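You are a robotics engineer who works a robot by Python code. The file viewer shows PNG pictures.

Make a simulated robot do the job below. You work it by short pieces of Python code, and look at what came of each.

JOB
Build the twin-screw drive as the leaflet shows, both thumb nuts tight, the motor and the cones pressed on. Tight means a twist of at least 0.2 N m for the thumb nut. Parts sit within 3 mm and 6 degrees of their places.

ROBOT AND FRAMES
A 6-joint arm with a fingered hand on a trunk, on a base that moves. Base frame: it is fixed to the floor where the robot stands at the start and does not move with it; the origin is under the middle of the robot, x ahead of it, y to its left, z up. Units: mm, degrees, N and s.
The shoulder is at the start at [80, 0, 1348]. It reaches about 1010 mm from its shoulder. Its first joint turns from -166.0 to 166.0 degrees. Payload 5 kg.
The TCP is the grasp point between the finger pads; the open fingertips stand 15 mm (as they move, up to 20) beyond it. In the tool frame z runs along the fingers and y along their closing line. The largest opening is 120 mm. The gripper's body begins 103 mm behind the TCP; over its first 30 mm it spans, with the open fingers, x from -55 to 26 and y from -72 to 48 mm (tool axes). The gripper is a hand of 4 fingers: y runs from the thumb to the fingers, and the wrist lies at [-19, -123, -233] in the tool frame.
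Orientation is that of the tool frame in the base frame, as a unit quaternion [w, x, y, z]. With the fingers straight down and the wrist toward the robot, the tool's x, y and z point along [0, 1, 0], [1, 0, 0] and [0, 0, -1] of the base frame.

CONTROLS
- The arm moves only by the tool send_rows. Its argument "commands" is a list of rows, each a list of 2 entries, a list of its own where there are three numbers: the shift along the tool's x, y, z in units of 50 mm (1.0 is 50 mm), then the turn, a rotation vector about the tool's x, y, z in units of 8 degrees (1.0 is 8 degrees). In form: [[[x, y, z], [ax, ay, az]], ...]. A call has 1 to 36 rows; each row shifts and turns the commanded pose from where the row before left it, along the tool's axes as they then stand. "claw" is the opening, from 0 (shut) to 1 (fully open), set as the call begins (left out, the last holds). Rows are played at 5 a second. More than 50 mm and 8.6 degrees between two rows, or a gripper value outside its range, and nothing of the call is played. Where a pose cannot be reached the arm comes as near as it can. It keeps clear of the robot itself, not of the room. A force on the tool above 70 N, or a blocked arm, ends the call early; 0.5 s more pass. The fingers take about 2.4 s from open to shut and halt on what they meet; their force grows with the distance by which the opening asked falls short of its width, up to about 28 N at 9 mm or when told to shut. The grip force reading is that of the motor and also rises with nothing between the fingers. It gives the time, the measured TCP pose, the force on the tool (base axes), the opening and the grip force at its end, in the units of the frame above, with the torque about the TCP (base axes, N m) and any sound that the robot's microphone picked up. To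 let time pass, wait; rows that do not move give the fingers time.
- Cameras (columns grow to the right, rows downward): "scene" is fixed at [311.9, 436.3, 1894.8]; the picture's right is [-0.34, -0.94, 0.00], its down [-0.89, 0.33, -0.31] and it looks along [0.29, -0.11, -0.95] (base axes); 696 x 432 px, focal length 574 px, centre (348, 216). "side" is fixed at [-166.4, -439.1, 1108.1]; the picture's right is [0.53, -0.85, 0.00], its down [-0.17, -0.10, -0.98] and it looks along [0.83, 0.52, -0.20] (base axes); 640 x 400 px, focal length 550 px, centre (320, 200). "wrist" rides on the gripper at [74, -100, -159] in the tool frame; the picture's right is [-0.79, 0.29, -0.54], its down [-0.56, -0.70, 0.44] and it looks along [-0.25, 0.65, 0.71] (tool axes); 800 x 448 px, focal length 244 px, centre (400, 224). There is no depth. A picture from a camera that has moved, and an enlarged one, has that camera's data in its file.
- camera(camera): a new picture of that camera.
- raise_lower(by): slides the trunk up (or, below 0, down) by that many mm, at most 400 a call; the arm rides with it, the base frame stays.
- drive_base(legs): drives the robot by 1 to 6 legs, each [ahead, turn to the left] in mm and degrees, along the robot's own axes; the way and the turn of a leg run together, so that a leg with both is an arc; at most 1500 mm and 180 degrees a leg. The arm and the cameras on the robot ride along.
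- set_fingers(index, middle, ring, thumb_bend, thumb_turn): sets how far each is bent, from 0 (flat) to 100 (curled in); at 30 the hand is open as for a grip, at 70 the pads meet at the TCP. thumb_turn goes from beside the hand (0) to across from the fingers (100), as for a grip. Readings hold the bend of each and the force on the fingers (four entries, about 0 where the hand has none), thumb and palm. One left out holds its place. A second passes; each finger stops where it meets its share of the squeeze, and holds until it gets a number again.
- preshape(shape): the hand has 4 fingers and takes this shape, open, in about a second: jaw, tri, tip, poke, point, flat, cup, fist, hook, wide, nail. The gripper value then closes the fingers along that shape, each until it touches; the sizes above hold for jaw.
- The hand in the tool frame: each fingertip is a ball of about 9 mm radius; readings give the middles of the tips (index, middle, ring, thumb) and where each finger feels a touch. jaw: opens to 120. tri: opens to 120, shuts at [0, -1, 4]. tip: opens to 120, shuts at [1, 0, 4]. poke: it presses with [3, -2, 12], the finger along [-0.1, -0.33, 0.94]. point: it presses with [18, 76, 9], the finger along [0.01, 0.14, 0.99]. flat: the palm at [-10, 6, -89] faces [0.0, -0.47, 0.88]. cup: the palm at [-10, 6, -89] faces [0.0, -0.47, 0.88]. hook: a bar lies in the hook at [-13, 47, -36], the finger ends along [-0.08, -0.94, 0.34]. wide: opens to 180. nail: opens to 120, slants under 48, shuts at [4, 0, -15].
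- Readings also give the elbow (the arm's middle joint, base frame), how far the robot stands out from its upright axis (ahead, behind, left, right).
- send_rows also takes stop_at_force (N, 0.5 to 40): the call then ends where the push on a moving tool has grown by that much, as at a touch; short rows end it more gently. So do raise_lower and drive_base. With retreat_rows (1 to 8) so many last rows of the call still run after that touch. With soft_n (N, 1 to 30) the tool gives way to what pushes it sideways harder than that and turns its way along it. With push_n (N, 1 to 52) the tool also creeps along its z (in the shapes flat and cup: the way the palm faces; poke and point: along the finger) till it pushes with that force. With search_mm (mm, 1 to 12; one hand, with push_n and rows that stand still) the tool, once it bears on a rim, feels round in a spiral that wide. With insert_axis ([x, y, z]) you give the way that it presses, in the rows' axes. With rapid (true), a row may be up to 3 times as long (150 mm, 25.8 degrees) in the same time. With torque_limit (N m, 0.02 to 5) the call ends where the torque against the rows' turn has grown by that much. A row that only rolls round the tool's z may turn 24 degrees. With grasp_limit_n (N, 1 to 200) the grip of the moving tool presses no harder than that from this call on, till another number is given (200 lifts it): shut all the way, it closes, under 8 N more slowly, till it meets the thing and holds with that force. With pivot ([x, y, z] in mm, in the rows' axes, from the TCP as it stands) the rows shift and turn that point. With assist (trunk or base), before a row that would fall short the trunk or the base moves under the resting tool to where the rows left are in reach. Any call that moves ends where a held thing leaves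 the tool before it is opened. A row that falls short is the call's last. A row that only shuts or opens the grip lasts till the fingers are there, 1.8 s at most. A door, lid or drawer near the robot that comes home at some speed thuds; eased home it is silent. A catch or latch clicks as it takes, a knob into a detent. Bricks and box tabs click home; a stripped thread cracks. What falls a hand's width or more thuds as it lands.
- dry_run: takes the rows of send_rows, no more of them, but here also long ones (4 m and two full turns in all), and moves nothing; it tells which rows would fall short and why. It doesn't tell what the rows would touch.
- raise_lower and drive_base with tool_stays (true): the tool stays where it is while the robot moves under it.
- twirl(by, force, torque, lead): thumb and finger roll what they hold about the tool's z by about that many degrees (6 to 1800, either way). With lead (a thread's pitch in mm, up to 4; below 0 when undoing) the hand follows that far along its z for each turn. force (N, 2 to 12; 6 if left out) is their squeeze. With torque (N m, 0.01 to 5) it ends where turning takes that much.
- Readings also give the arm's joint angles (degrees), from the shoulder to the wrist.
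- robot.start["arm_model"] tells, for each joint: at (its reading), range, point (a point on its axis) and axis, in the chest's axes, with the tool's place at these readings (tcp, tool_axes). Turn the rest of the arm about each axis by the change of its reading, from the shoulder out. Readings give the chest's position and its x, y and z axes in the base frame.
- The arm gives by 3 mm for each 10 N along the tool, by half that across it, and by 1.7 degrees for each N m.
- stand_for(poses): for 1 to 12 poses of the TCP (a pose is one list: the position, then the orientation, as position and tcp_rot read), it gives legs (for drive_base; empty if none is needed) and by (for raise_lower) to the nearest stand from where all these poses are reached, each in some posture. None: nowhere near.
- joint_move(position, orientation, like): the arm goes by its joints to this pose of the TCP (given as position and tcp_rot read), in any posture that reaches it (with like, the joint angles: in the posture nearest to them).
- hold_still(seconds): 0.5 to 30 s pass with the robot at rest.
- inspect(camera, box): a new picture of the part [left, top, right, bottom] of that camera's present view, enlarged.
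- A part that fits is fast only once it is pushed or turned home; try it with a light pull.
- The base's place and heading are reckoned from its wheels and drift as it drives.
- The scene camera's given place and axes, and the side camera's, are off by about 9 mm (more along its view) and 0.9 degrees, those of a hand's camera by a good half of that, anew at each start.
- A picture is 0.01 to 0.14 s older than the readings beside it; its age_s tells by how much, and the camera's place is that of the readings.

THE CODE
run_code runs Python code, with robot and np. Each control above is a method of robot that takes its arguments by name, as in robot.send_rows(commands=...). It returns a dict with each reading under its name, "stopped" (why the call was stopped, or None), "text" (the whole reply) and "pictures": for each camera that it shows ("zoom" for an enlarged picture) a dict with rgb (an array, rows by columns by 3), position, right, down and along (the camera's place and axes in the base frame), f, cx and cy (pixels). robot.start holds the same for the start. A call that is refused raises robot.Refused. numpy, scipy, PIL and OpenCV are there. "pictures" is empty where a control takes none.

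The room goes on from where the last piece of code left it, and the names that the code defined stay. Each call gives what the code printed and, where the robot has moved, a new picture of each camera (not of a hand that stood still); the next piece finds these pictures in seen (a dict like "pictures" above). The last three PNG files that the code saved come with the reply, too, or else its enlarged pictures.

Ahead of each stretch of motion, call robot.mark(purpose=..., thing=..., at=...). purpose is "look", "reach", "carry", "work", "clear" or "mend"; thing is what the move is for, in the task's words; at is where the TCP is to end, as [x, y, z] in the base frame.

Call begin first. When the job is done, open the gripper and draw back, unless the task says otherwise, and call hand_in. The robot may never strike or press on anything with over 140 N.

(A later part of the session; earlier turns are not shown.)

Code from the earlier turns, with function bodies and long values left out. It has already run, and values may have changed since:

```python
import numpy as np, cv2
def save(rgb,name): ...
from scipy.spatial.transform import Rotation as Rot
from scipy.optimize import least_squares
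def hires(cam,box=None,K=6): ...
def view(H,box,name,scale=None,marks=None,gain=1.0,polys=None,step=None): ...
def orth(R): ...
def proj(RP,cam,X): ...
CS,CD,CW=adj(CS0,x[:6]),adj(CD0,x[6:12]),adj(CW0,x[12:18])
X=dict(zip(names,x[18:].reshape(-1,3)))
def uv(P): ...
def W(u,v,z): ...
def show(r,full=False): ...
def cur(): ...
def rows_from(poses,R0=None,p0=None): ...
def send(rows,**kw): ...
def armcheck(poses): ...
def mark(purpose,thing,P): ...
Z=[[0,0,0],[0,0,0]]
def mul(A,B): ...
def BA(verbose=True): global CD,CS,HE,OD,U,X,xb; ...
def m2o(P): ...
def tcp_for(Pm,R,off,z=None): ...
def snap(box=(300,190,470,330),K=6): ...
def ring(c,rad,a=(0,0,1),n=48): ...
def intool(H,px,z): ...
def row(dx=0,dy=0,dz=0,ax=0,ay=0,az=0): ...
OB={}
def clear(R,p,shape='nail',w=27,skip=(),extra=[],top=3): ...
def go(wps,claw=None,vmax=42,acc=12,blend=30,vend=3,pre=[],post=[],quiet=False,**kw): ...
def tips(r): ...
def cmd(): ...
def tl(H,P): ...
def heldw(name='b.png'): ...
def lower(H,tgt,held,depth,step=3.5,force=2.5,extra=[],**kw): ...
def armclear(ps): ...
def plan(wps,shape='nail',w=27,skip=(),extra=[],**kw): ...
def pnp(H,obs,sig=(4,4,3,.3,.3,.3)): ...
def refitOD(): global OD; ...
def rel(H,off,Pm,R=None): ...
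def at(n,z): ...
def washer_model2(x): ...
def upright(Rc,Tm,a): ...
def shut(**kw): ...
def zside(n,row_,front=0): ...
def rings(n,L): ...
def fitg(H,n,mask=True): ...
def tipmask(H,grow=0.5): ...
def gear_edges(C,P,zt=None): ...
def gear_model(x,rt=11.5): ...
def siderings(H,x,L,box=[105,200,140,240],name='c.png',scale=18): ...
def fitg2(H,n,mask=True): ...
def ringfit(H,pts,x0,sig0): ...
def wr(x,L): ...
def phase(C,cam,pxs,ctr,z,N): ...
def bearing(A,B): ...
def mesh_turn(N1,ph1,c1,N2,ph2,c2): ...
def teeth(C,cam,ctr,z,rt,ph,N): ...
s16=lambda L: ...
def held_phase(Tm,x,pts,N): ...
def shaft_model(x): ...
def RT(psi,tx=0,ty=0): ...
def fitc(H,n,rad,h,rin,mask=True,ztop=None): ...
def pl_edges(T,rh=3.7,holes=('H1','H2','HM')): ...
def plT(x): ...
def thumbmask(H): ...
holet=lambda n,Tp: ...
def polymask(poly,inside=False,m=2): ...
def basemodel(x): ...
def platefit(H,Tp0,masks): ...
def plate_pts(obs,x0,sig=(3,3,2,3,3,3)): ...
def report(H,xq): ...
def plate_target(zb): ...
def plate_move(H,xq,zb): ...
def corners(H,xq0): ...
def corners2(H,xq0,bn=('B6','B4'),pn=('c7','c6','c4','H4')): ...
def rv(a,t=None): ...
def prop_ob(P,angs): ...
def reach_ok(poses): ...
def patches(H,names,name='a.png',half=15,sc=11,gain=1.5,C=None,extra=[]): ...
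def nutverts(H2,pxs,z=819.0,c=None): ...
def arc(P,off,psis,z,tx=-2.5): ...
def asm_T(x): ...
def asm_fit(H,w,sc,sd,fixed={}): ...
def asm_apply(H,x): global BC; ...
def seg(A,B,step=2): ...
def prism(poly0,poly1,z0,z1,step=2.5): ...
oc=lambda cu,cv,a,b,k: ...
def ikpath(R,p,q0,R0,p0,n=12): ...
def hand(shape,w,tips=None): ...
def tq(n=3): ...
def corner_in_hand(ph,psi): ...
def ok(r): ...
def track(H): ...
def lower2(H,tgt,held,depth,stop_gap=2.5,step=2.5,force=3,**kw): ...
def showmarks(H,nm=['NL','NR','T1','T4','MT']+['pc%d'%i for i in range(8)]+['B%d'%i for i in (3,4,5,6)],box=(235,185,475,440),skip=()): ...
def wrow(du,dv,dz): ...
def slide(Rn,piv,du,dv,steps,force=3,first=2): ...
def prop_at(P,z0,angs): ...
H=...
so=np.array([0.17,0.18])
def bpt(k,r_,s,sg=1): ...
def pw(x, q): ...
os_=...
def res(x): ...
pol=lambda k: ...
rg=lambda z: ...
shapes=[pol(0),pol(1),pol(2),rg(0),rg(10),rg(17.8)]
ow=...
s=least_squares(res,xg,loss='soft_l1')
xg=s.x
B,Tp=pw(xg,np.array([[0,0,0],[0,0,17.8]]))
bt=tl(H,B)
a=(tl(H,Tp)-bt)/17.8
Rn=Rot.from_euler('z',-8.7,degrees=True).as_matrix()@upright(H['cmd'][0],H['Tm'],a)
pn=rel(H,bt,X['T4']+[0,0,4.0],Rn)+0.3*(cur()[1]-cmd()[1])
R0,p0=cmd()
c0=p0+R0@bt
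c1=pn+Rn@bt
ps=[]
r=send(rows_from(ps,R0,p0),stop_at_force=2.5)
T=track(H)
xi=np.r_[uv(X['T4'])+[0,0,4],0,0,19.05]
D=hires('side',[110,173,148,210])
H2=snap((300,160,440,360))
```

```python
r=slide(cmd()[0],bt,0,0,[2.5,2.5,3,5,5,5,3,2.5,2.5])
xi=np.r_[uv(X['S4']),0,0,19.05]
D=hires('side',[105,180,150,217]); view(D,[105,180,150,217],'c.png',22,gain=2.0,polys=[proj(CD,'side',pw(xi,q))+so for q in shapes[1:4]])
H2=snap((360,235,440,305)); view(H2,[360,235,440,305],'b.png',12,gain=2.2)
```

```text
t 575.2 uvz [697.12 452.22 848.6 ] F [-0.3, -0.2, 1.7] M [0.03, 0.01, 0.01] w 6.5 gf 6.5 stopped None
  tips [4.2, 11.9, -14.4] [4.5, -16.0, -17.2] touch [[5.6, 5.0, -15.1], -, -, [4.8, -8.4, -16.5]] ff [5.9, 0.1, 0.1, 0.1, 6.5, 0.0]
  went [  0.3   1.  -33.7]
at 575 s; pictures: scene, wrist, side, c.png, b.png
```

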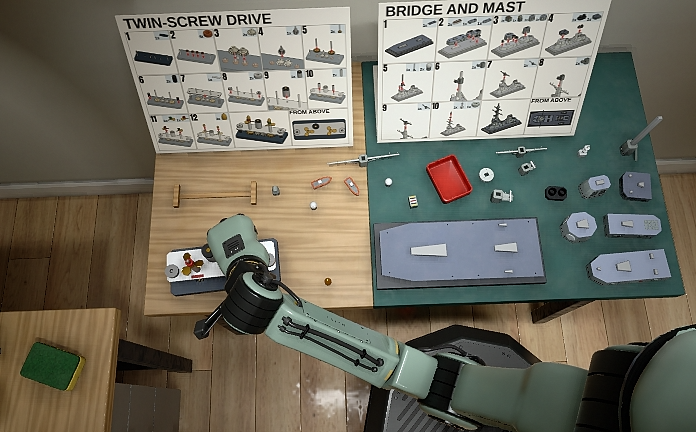

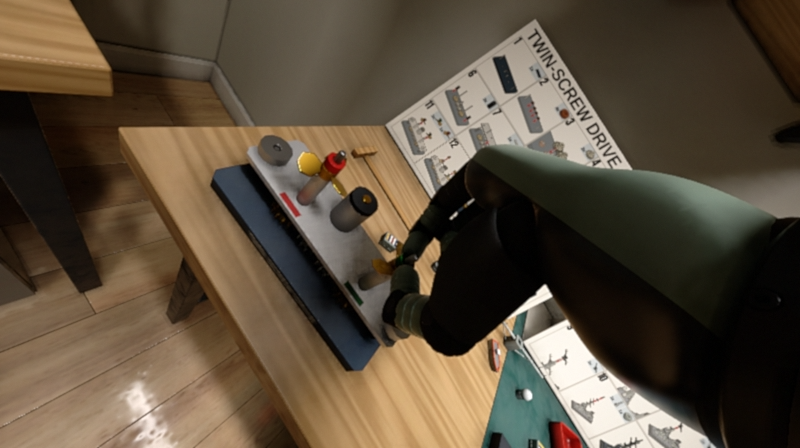

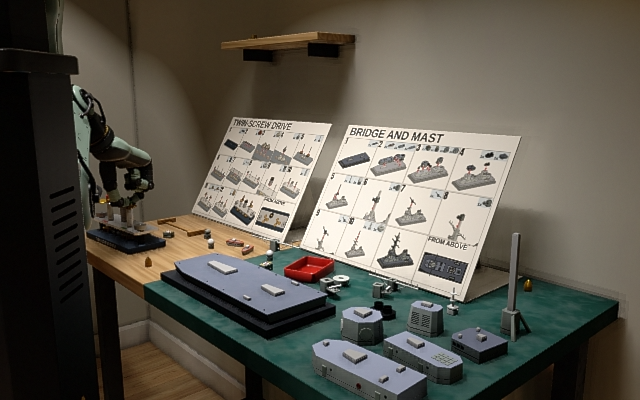

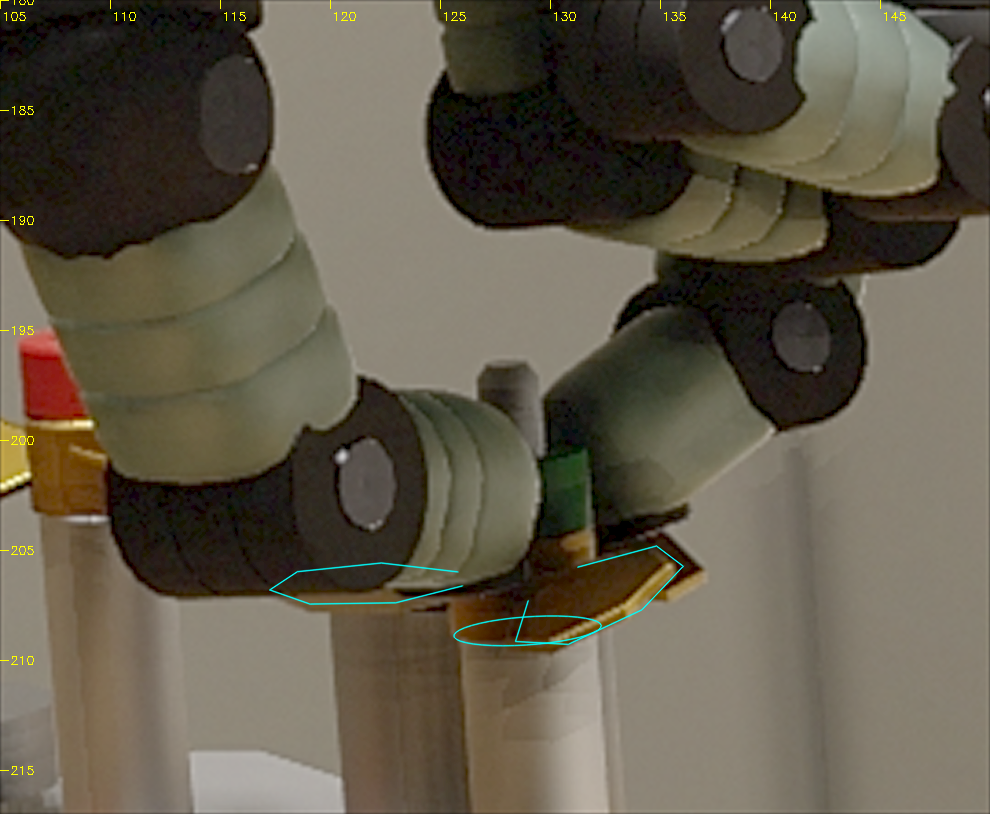

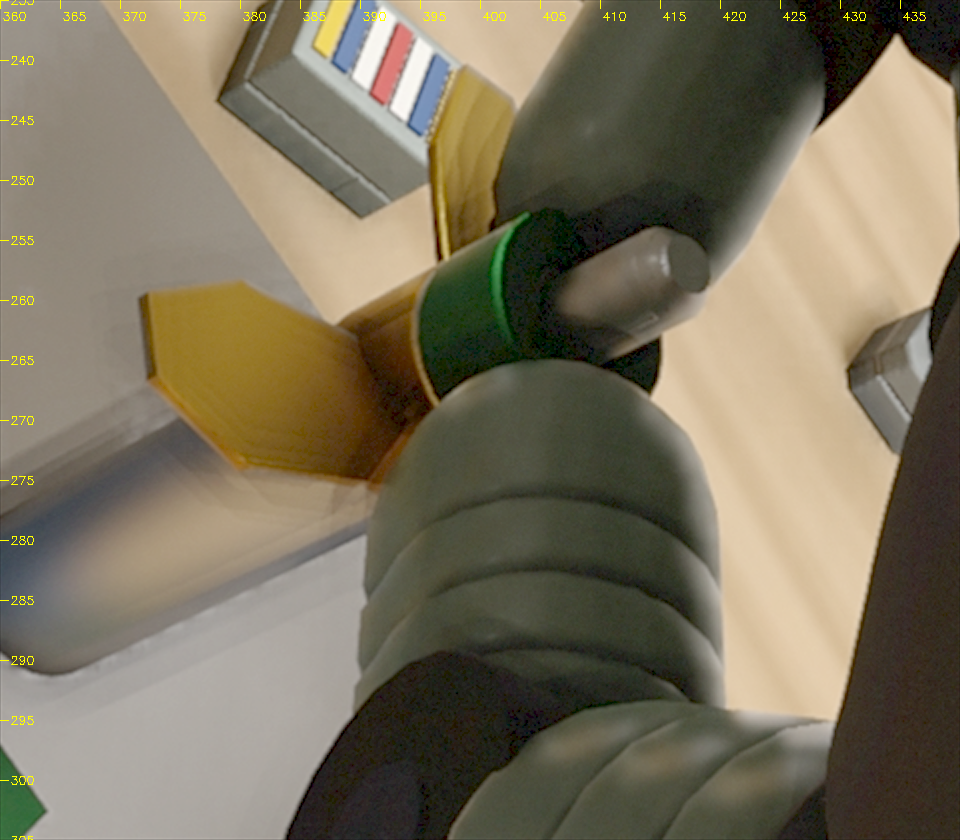

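```python
OB['green']=prop_at(X['P4'],848.5,[175,55,-65])
prof=[(7.5,760.7),(7.5,768.7),(5.5,775.7),(1.5,780.3)]
b=[138,252,160,272]; D=hires('side',b); im1=view(D,b,None,30,gain=2.0,polys=[proj(CD,'side',ring(at('coneA',z),q)) for q,z in prof])
c=proj(CD,'side',np.array([X['coneB']]))[0]; b=[int(c[0])-11,int(c[1])-4,int(c[0])+11,int(c[1])+16]; D=hires('side',b); im2=view(D,b,None,30,gain=2.0)
im3=view(D,b,None,30,gain=2.0,polys=[proj(CD,'side',ring(at('coneB',z),q)) for q,z in prof])
save(np.hstack([im1,im2]),'a.png'); save(im3,'b.png')
offc=np.array([3.5,-1.5,-5.5])
for psi in (0,10,20,30,40,50,60):
    R=RT(psi,-2.5,0); p=tcp_for(at('coneA',760.7),R,offc); p2=tcp_for(at('P1',866.5),R,offc)
    print(psi,clear(R,p,'nail',25,skip=('coneA',),top=3),armcheck([(R,p)]),robot.stand_for(poses=[list(p)+list(np.roll(Rot.from_matrix(R).as_quat(),1))])['text'][:80])
```

```text
0 [(50.1, 'deck', 11), (85.0, 'base', 3), (85.2, 'nutA', 5)] {'margin': np.float64(29.5), 'elbow_z': 941, 'err': np.float64(0.0), 'q': array([-18., -10., 114., -35., -86.,  63.])} legs: []
by: 0.0
10 [(51.7, 'deck', 9), (77.0, 'nutA', 5), (77.8, 'base', 4)] {'margin': np.float64(31.3), 'elbow_z': 943, 'err': np.float64(0.0), 'q': array([-15., -13., 116., -31., -78.,  52.])} legs: []
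by: 0.0
20 [(53.8, 'deck', 9), (68.5, 'nutA', 5), (69.6, 'plate2', 5)] {'margin': np.float64(29.7), 'elbow_z': 945, 'err': np.float64(0.0), 'q': array([-11., -15., 117., -25., -72.,  40.])} legs: []
by: 0.0
30 [(56.7, 'deck', 9), (60.5, 'nutA', 5), (61.6, 'plate2', 5)] {'margin': np.float64(28.7), 'elbow_z': 947, 'err': np.float64(0.0), 'q': array([ -7., -16., 118., -16., -66.,  26.])} legs: []
by: 0.0
40 [(53.2, 'nutA', 4), (53.4, 'deck', 1), (54.2, 'plate2', 4)] {'margin': np.float64(28.4), 'elbow_z': 947, 'err': np.float64(0.0), 'q': array([ -2., -16., 119.,  -6., -63.,  10.])} legs: []
by: 0.0
50 [(46.3, 'deck', 1), (47.4, 'nutA', 4), (47.7, 'plate2', 4)] {'margin': np.float64(28.7), 'elbow_z': 946, 'err': np.float64(0.0), 'q': array([  3., -16., 118.,   4., -63.,  -6.])} legs: []
by: 0.0
60 [(40.7, 'deck', 1), (42.3, 'plate2', 4), (43.3, 'nutA', 4)] {'margin': np.float64(29.8), 'elbow_z': 945, 'err': np.float64(0.0), 'q': array([  8., -14., 117.,  14., -66., -22.])} legs: []
by: 0.0
at 575 s; pictures: scene, wrist, side, a.png, b.png
```

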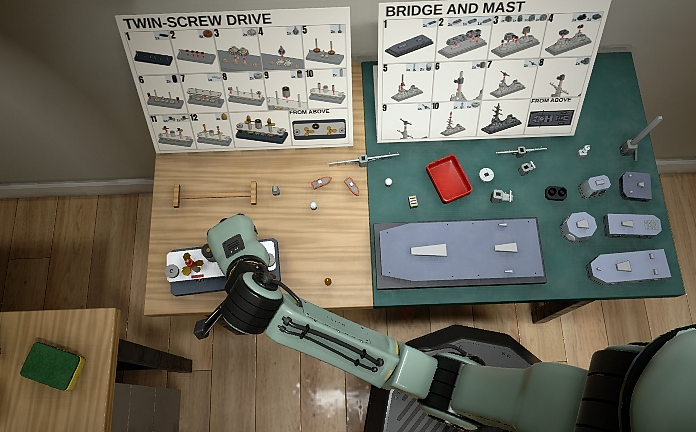

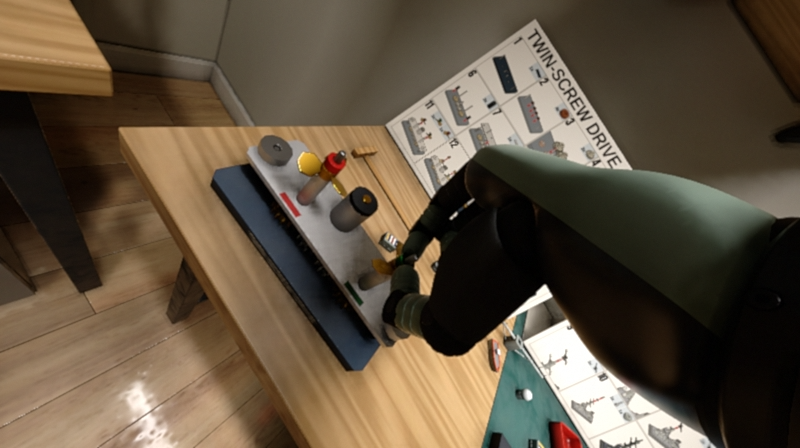

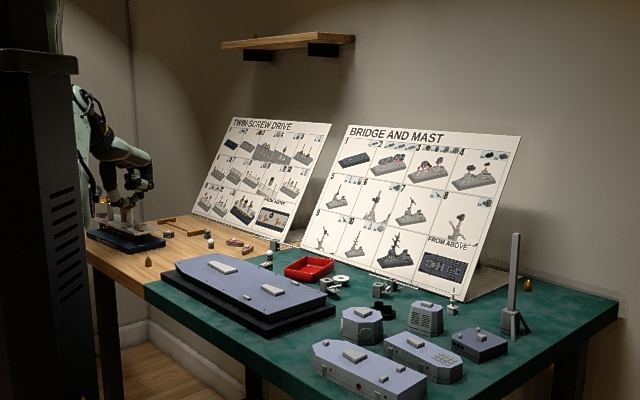

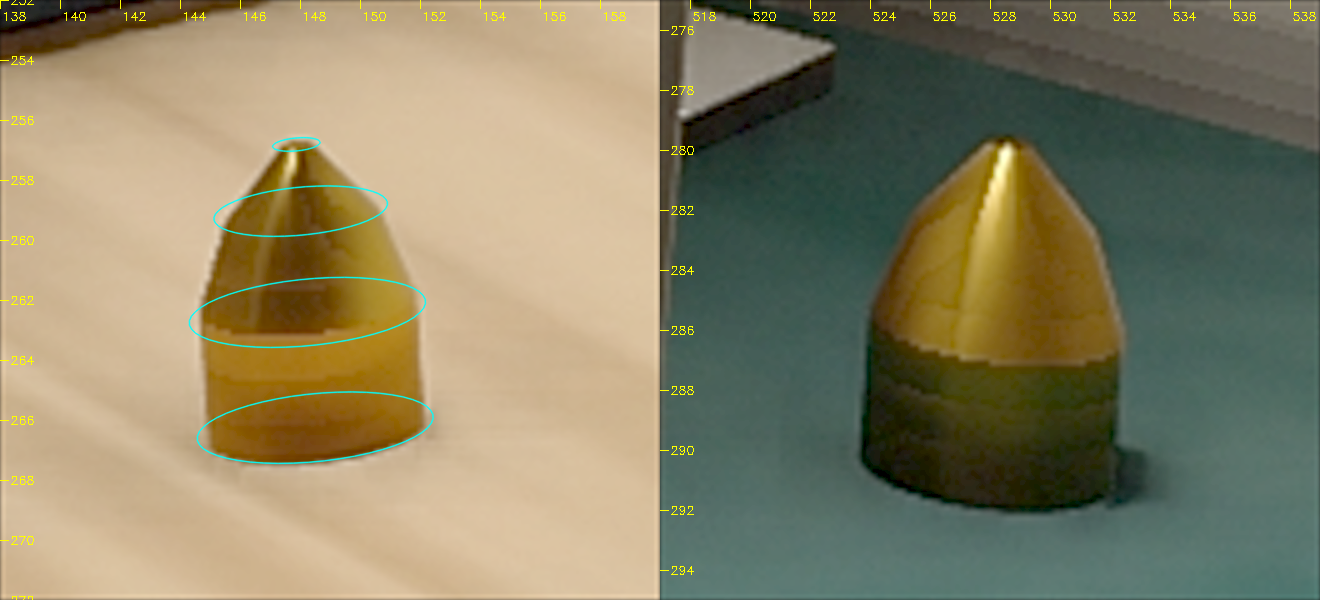

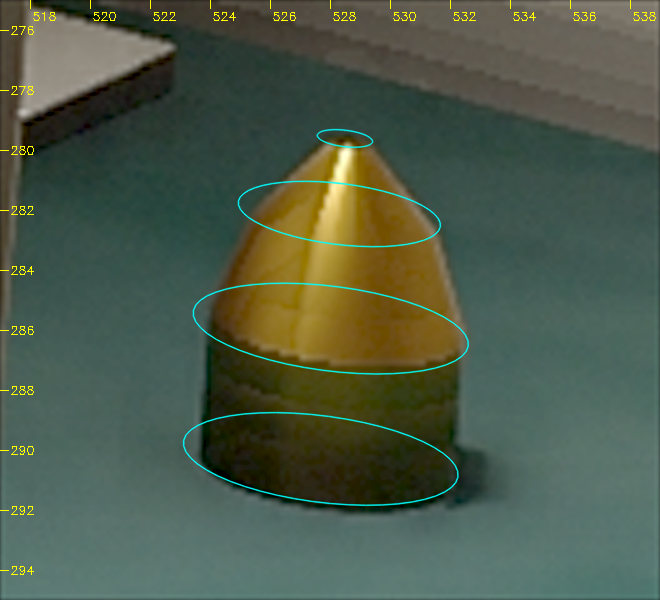

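```python
Rc=RT(25,-3.5,0); offc=np.array([3.5,-1.5,-5.5]); pc=tcp_for(at('coneA',760.7),Rc,offc)
R0,p0=cmd()
mark('clear','green propeller',p0+[0,0,30])
r=go([(R0,p0+[0,0,34])],claw=24/120,pre=[Z,Z,Z],vend=14,acc=8)
R0,p0=cmd()
wps=[(R0,p0+[0,0,8]),(RT(26,-4,-4),m2o(W(640,440,882))),(Rc,m2o(W(555,420,830))),(Rc,pc+[0,0,45]),(Rc,pc+[0,0,26])]
ps=plan(wps,'nail',24,acc=10)
dr=robot.dry_run(commands=rows_from(ps+[(Rc,pc)],R0,p0))['text']; print(dr[:200])
if dr.startswith('every row'):
    mark('reach','cone',pc)
    r=go(wps,acc=10); tips(r)
    H=snap((350,220,450,310)); view(H,[350,220,450,310],'a.png',10,gain=1.6,polys=[proj(H['C'],'wrist',ring(at('coneA',z),q)) for q,z in ((7,760.7),(7,769.2),(1,780.3))])
    D=hires('side',[120,225,180,275]); view(D,[120,225,180,275],'b.png',16,gain=2.0)
```

```text
t 577.7 uvz [696.38 451.2  881.6 ] F [-0.6, -0.1, -0.5] M [0.01, -0.01, -0.01] w 25.5 gf 0.0 stopped None
  rows 6 err [-0.44 -0.03 -1.03] [0.17 0.   0.22] {'margin': np.float64(24.0), 'elbow_z': 956, 'err': np.float64(0.0), 'q': array([-20.,  12., 110., -30., -91.,  29.])}
plan 10 {'margin': np.float64(19.9), 'elbow_z': 940, 'err': np.float64(0.0), 'q': array([-10., -15., 122., -21., -72.,  32.])} 
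  [(12.7, 'coneA', 0, [543.0, 416.0, 781.0]), (22.9, 'shB', 0, [692.0, 451.0, 889.0]), (29.4, 'green', 0, [692.0, 451.0, 889.0]), (46.7, 'slB', 0, [692.0, 451.0, 889.0])] 
  arm (217.7, 'shB', [692.0, 451.0, 889.0])
every row is in reach
fingertips at the last pose, as now bent (base frame): [[579.0, 400.0, 772.0], [553.0, 382.0, 811.0], [550.0, 359.0, 821.0], [535.0, 393.0, 770.0]]
t 580.1 uvz [543.17 416.71 781.6 ] F [0.5, -0.6, 0.1] M [0.03, -0.01, 0.01] w 25.4 gf 0.0 stopped None
  rows 10 err [1.   0.38 0.3 ] [-0.14 -0.16 -0.07] {'margin': np.float64(19.9), 'elbow_z': 940, 'err': np.float64(0.0), 'q': array([-10., -15., 122., -21., -72.,  32.])}
  tips [4.4, 21.5, -15.3] [3.0, -21.4, -15.8] touch None ff [0.0, 0.0, 0.0, 0.0, 0.0, 0.1]
at 580 s; pictures: scene, wrist, side, a.png, b.png
```

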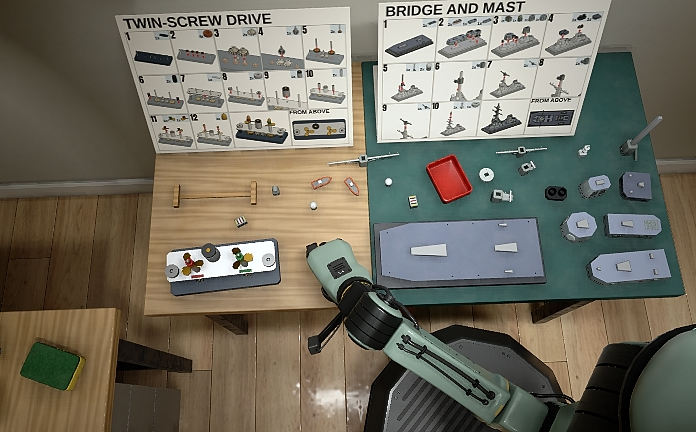

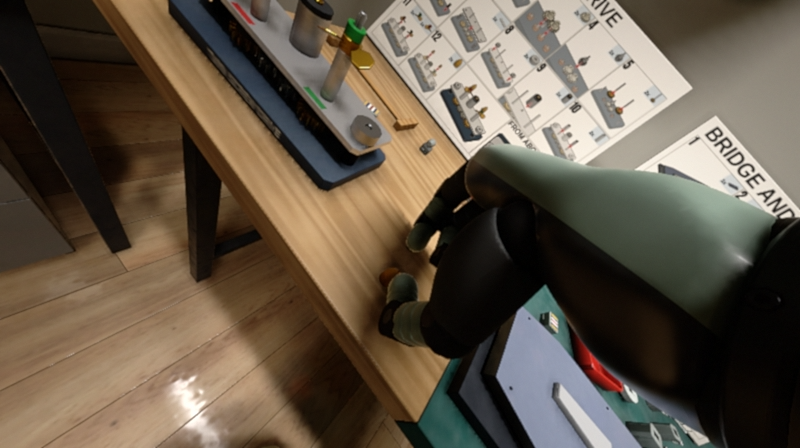

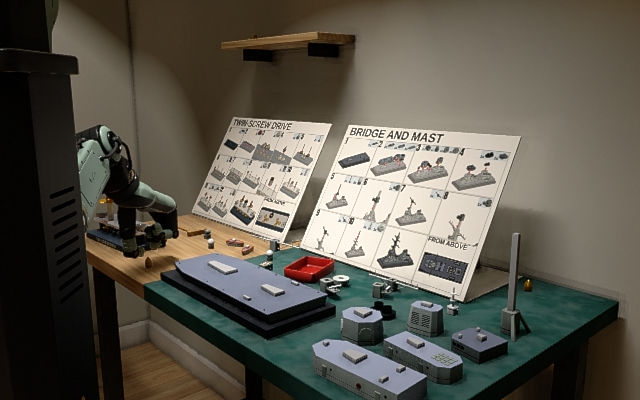

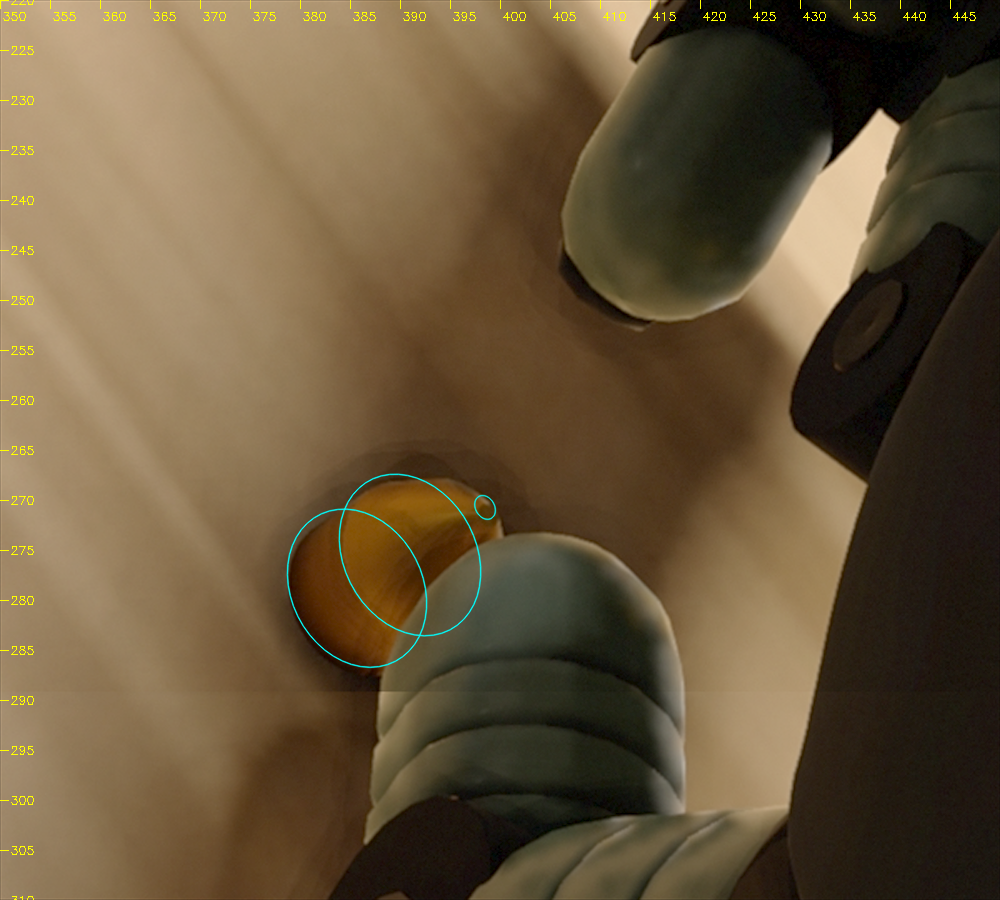

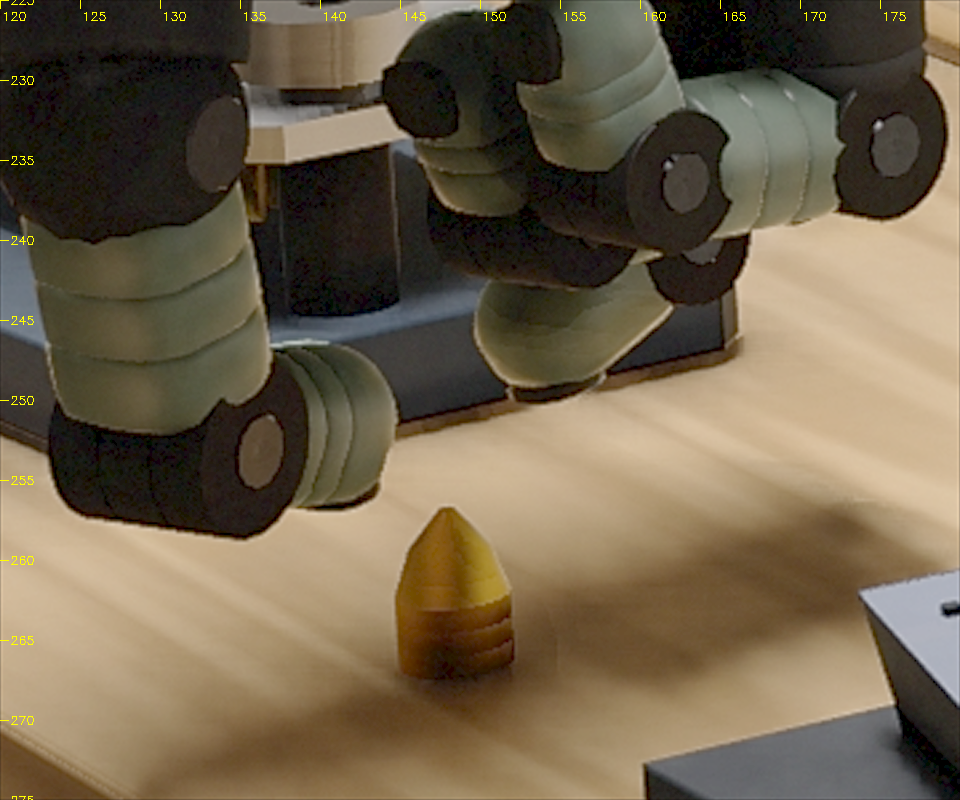

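```python
t=intool(H,(385.8,279.3),760.7); d=t-offc
lag=cur()[0].T@(cur()[1]-cmd()[1]); print(t,d,lag)
T=mul(OD,H['T']); dn=T[0].T@np.array([0,0,-1.])
d=d+0.3*lag
r=send([row(*(d*k)) for k in (.2,.2,.2,.18,.12,.1)]+[row(*(dn*1.5))]*2,stop_at_force=2.5); show(r); tips(r)
H=snap((350,220,450,310)); view(H,[365,235,435,300],'a.png',13,gain=1.8,polys=[proj(HE,'wrist',ring(offc-dn*z,q,-dn)) for q,z in ((7,0),(7,8.5),(1,19.6))])
D=hires('side',[120,235,180,275]); view(D,[120,235,180,275],'b.png',18,gain=2.0)
```

```text
[ 3.2  -3.58 20.27] [-0.3  -2.08 25.77] [ 0.19  1.18 -0.14]
t 582.3 uvz [543.41 415.8  755.4 ] F [-1.0, 0.5, -0.4] M [-0.03, 0.01, 0.03] w 25.4 gf 0.0 stopped stopped in row 8: the force on the tool changed by as much as was asked; the commanded pose now lies on the row's line, as far along as the tool got
  tips [4.4, 21.5, -15.3] [3.4, -21.4, -16.9] touch [-, -, -, [3.7, -23.0, -5.9]] ff [0.0, 0.0, 0.1, 0.0, 0.4, 0.1]
at 582 s; pictures: scene, wrist, side, a.png, b.png
```

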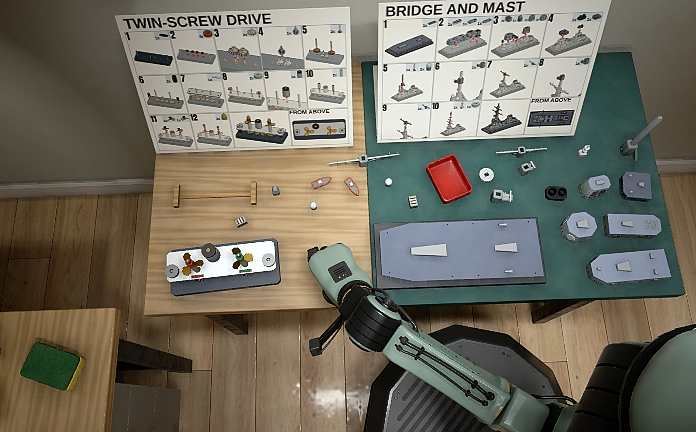

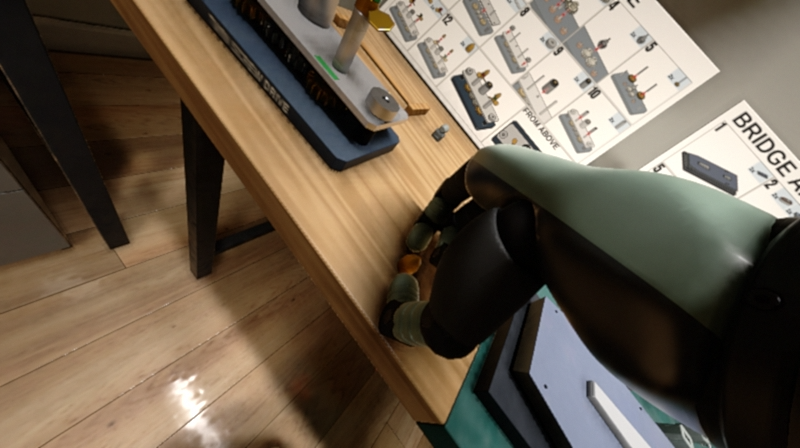

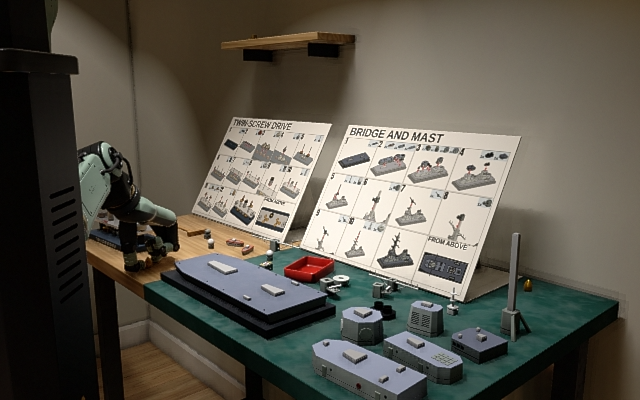

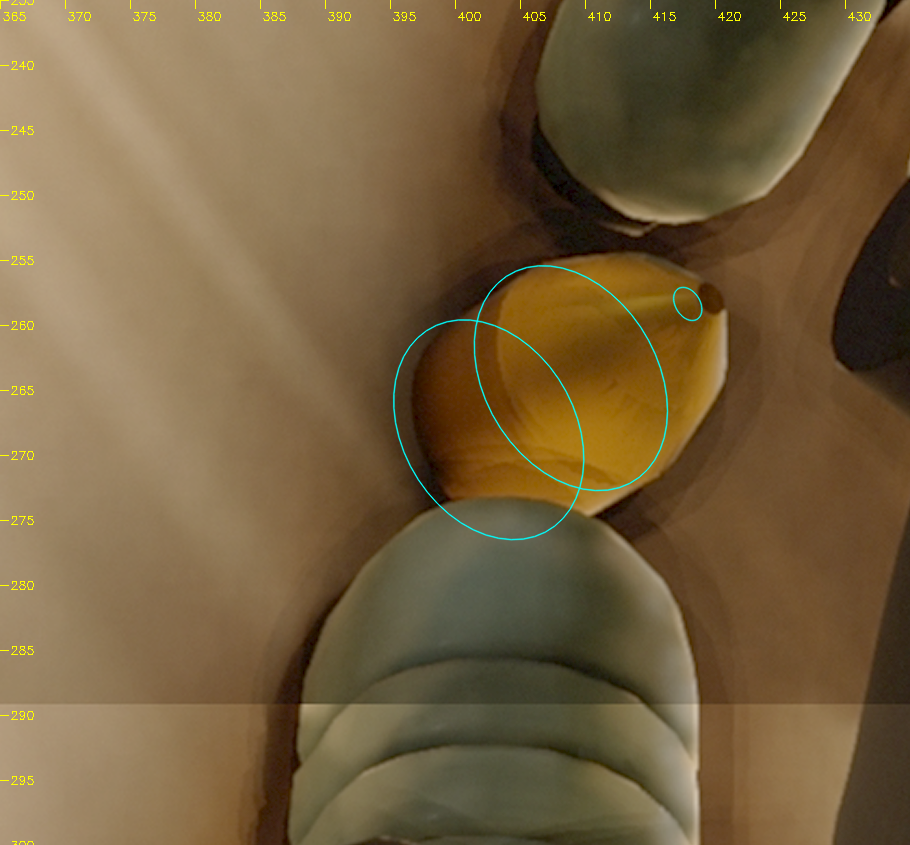

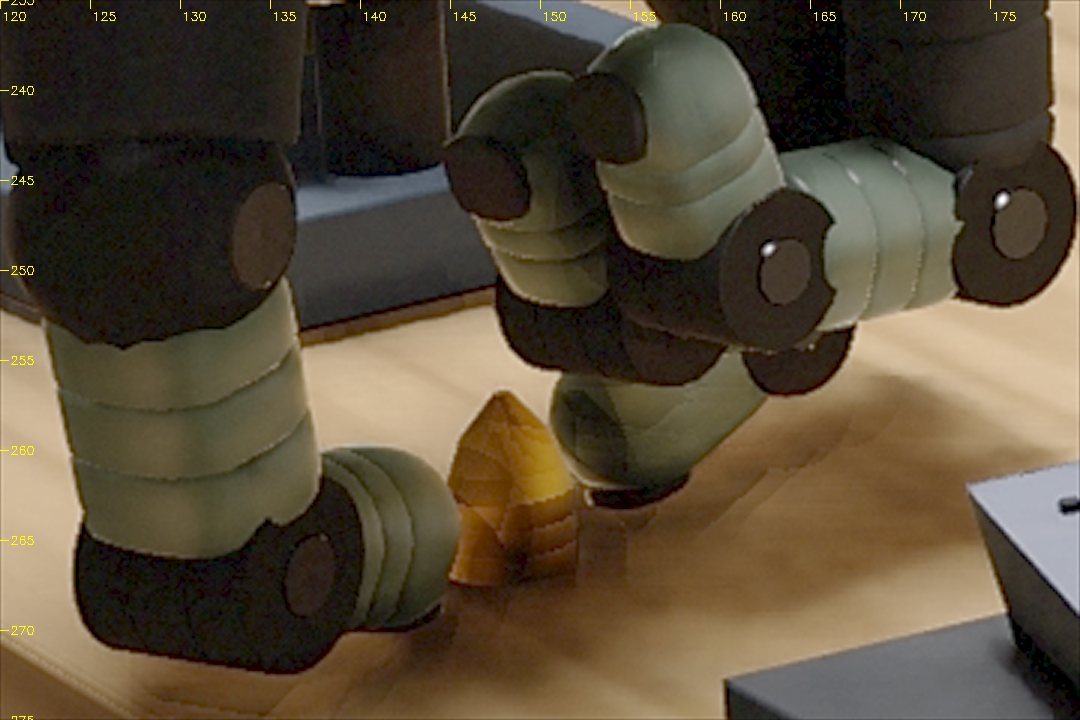

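```python
r=send([row(-0.5,0.3,0),Z,Z,Z],claw=0,grasp_limit_n=7,push_n=3); show(r); tips(r)
if r['finger forces'][0]<4: r=send([Z,Z],claw=0,grasp_limit_n=7); show(r); tips(r)
H=snap((350,220,450,310)); view(H,[365,235,435,300],'a.png',13,gain=1.8,polys=[proj(HE,'wrist',ring(offc-dn*z,q,-dn)) for q,z in ((7,0),(7,8.5),(1,19.6))])
D=hires('side',[120,235,180,275]); view(D,[120,235,180,275],'b.png',18,gain=2.0)
```

```text
t 584.8 uvz [541.65 416.87 753.3 ] F [-0.8, 0.8, 3.1] M [-0.01, 0.05, 0.01] w 8.8 gf 6.5 stopped None
  tips [5.0, 12.7, -14.8] [3.4, -16.3, -17.2] touch [[3.0, 4.7, -14.2], -, -, [3.0, -9.2, -13.5]] ff [5.7, 0.1, 0.0, 0.0, 7.2, 0.0]
at 585 s; pictures: scene, wrist, side, a.png, b.png
```

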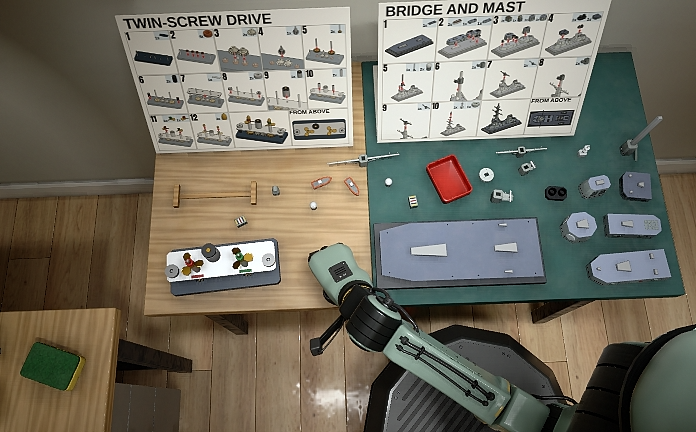

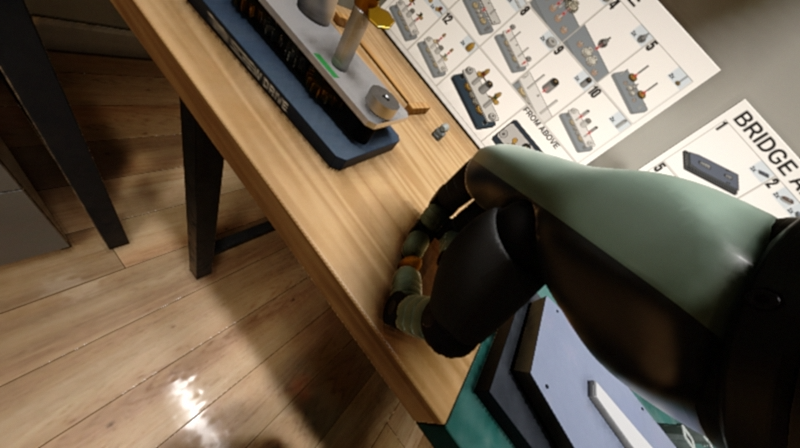

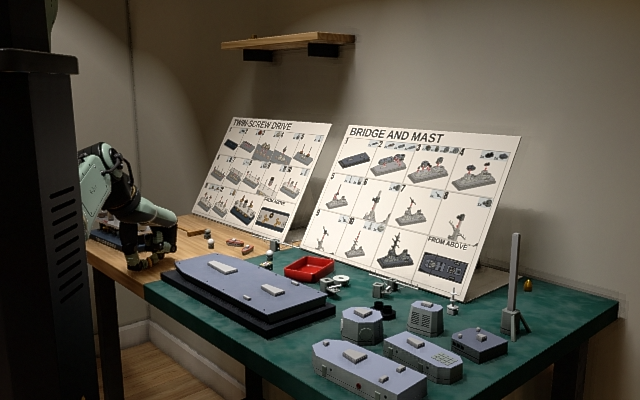

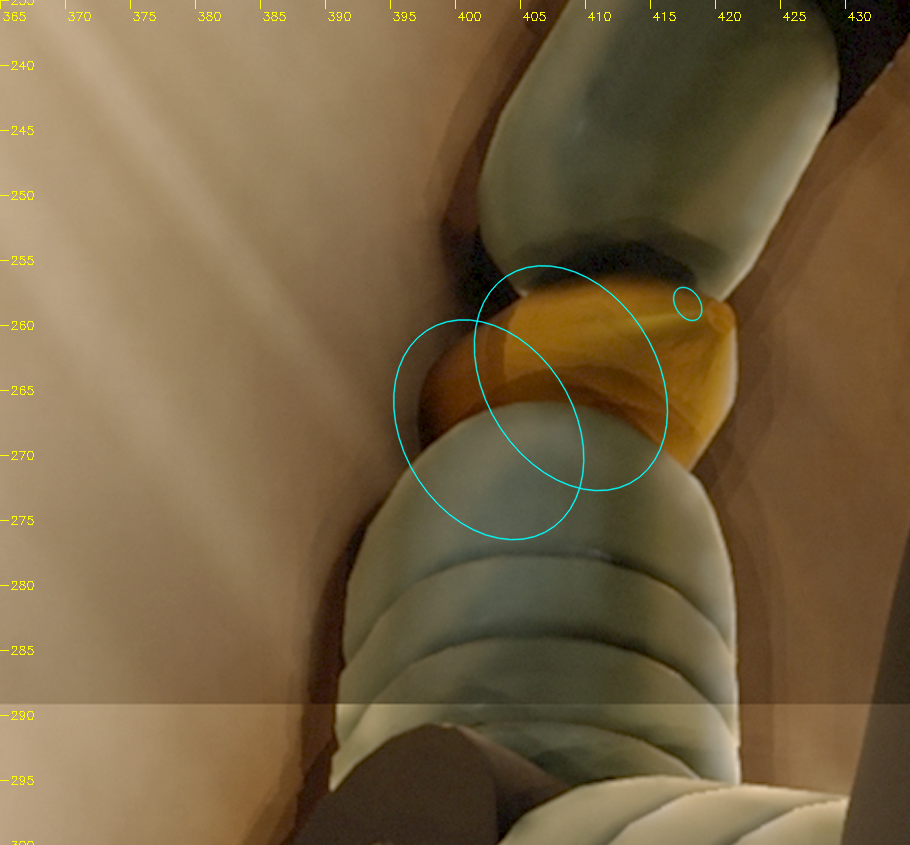

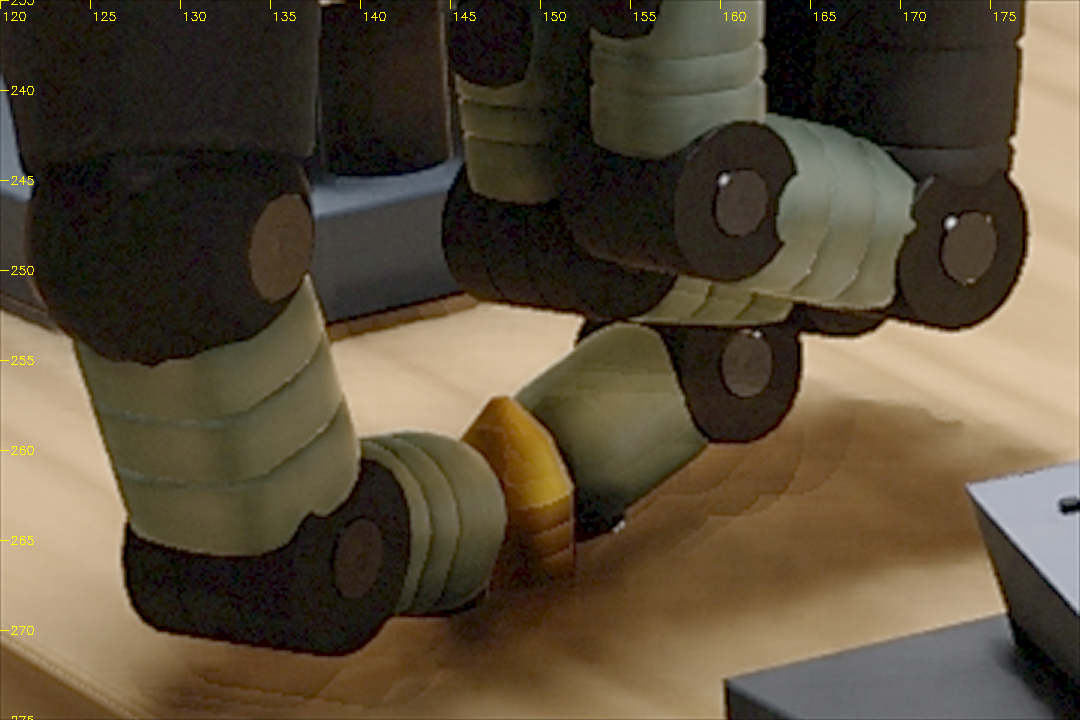

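```python
OB.pop('coneA',None)
R0,p0=cmd(); dns=Rc.T@np.array([0,0,-1.]); botc=np.array([2.5,-2.2,-6.0])
ex=[(botc-dns*12,botc-dns*6,7)]
ph=tcp_for(at('T1',882.5),Rc,botc)
wps=[(R0,p0+[0,0,50]),(Rc,m2o(W(600,430,880))),(Rc,m2o(W(690,445,908))),(Rc,ph+[0,0,24]),(Rc,ph)]
ps=plan(wps,'nail',10,extra=ex,vmax=36,acc=7); print(uv(ph))
mark('carry','cone',ph-[0,0,16])
r=go(wps,vmax=36,acc=7); tips(r)
H=snap((230,170,490,448)); H['cmd']=cmd()
showmarks(H,box=(235,175,485,440),skip=('MT',))
view(H,[360,235,440,305],'b.png',12,gain=2.0,marks=[H['pp']['T1']])
D=hires('side',[90,168,128,205]); view(D,[90,168,128,205],'c.png',22,gain=2.0,polys=[proj(CD,'side',ring(X['T1'],3))])
```

```text
plan 16 {'margin': np.float64(19.8), 'elbow_z': 940, 'err': np.float64(0.0), 'q': array([-23.,  21.,  96., -28., -86.,  39.])} 
  [(5.5, 'shA', 19, [792.0, 440.0, 877.0]), (15.0, 'red', 19, [792.0, 440.0, 877.0]), (33.0, 'slA', 19, [792.0, 440.0, 877.0]), (34.5, 'shB', 19, [700.0, 445.0, 906.0])] 
  arm (190.1, 'shB', [792.0, 440.0, 877.0])
[792.04 440.02 876.65]
t 588.2 uvz [792.13 439.76 874.9 ] F [-0.5, -0.7, 1.0] M [0.01, 0.01, 0.02] w 8.2 gf 6.9 stopped None
  rows 16 err [-0.22  0.16 -1.75] [-0.31 -0.01 -0.08] {'margin': np.float64(19.8), 'elbow_z': 940, 'err': np.float64(0.0), 'q': array([-23.,  21.,  96., -28., -86.,  39.])}
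  tips [4.2, 11.4, -15.7] [3.4, -16.3, -17.2] touch [[3.9, 4.8, -14.3], -, -, [3.1, -9.1, -14.9]] ff [5.4, 0.1, 0.0, 0.1, 5.5, 0.0]
{'NL': [335.0, 255.2], 'NR': [460.2, 400.7], 'T1': [399.5, 271.2], 'T4': [474.2, 358.2], 'pc0': [352.1, 235.4], 'pc1': [467.9, 370.1], 'pc2': [469.4, 377.6], 'pc3': [454.4, 423.2], 'pc4': [449.1, 424.8], 'pc5': [311.4, 265.1], 'pc6': [312.1, 258.1], 'pc7': [346.1, 234.1], 'B5': [285.1, 287.1], 'B6': [285.7, 278.4]}
at 588 s; pictures: scene, wrist, side, a.png, b.png, c.png
```

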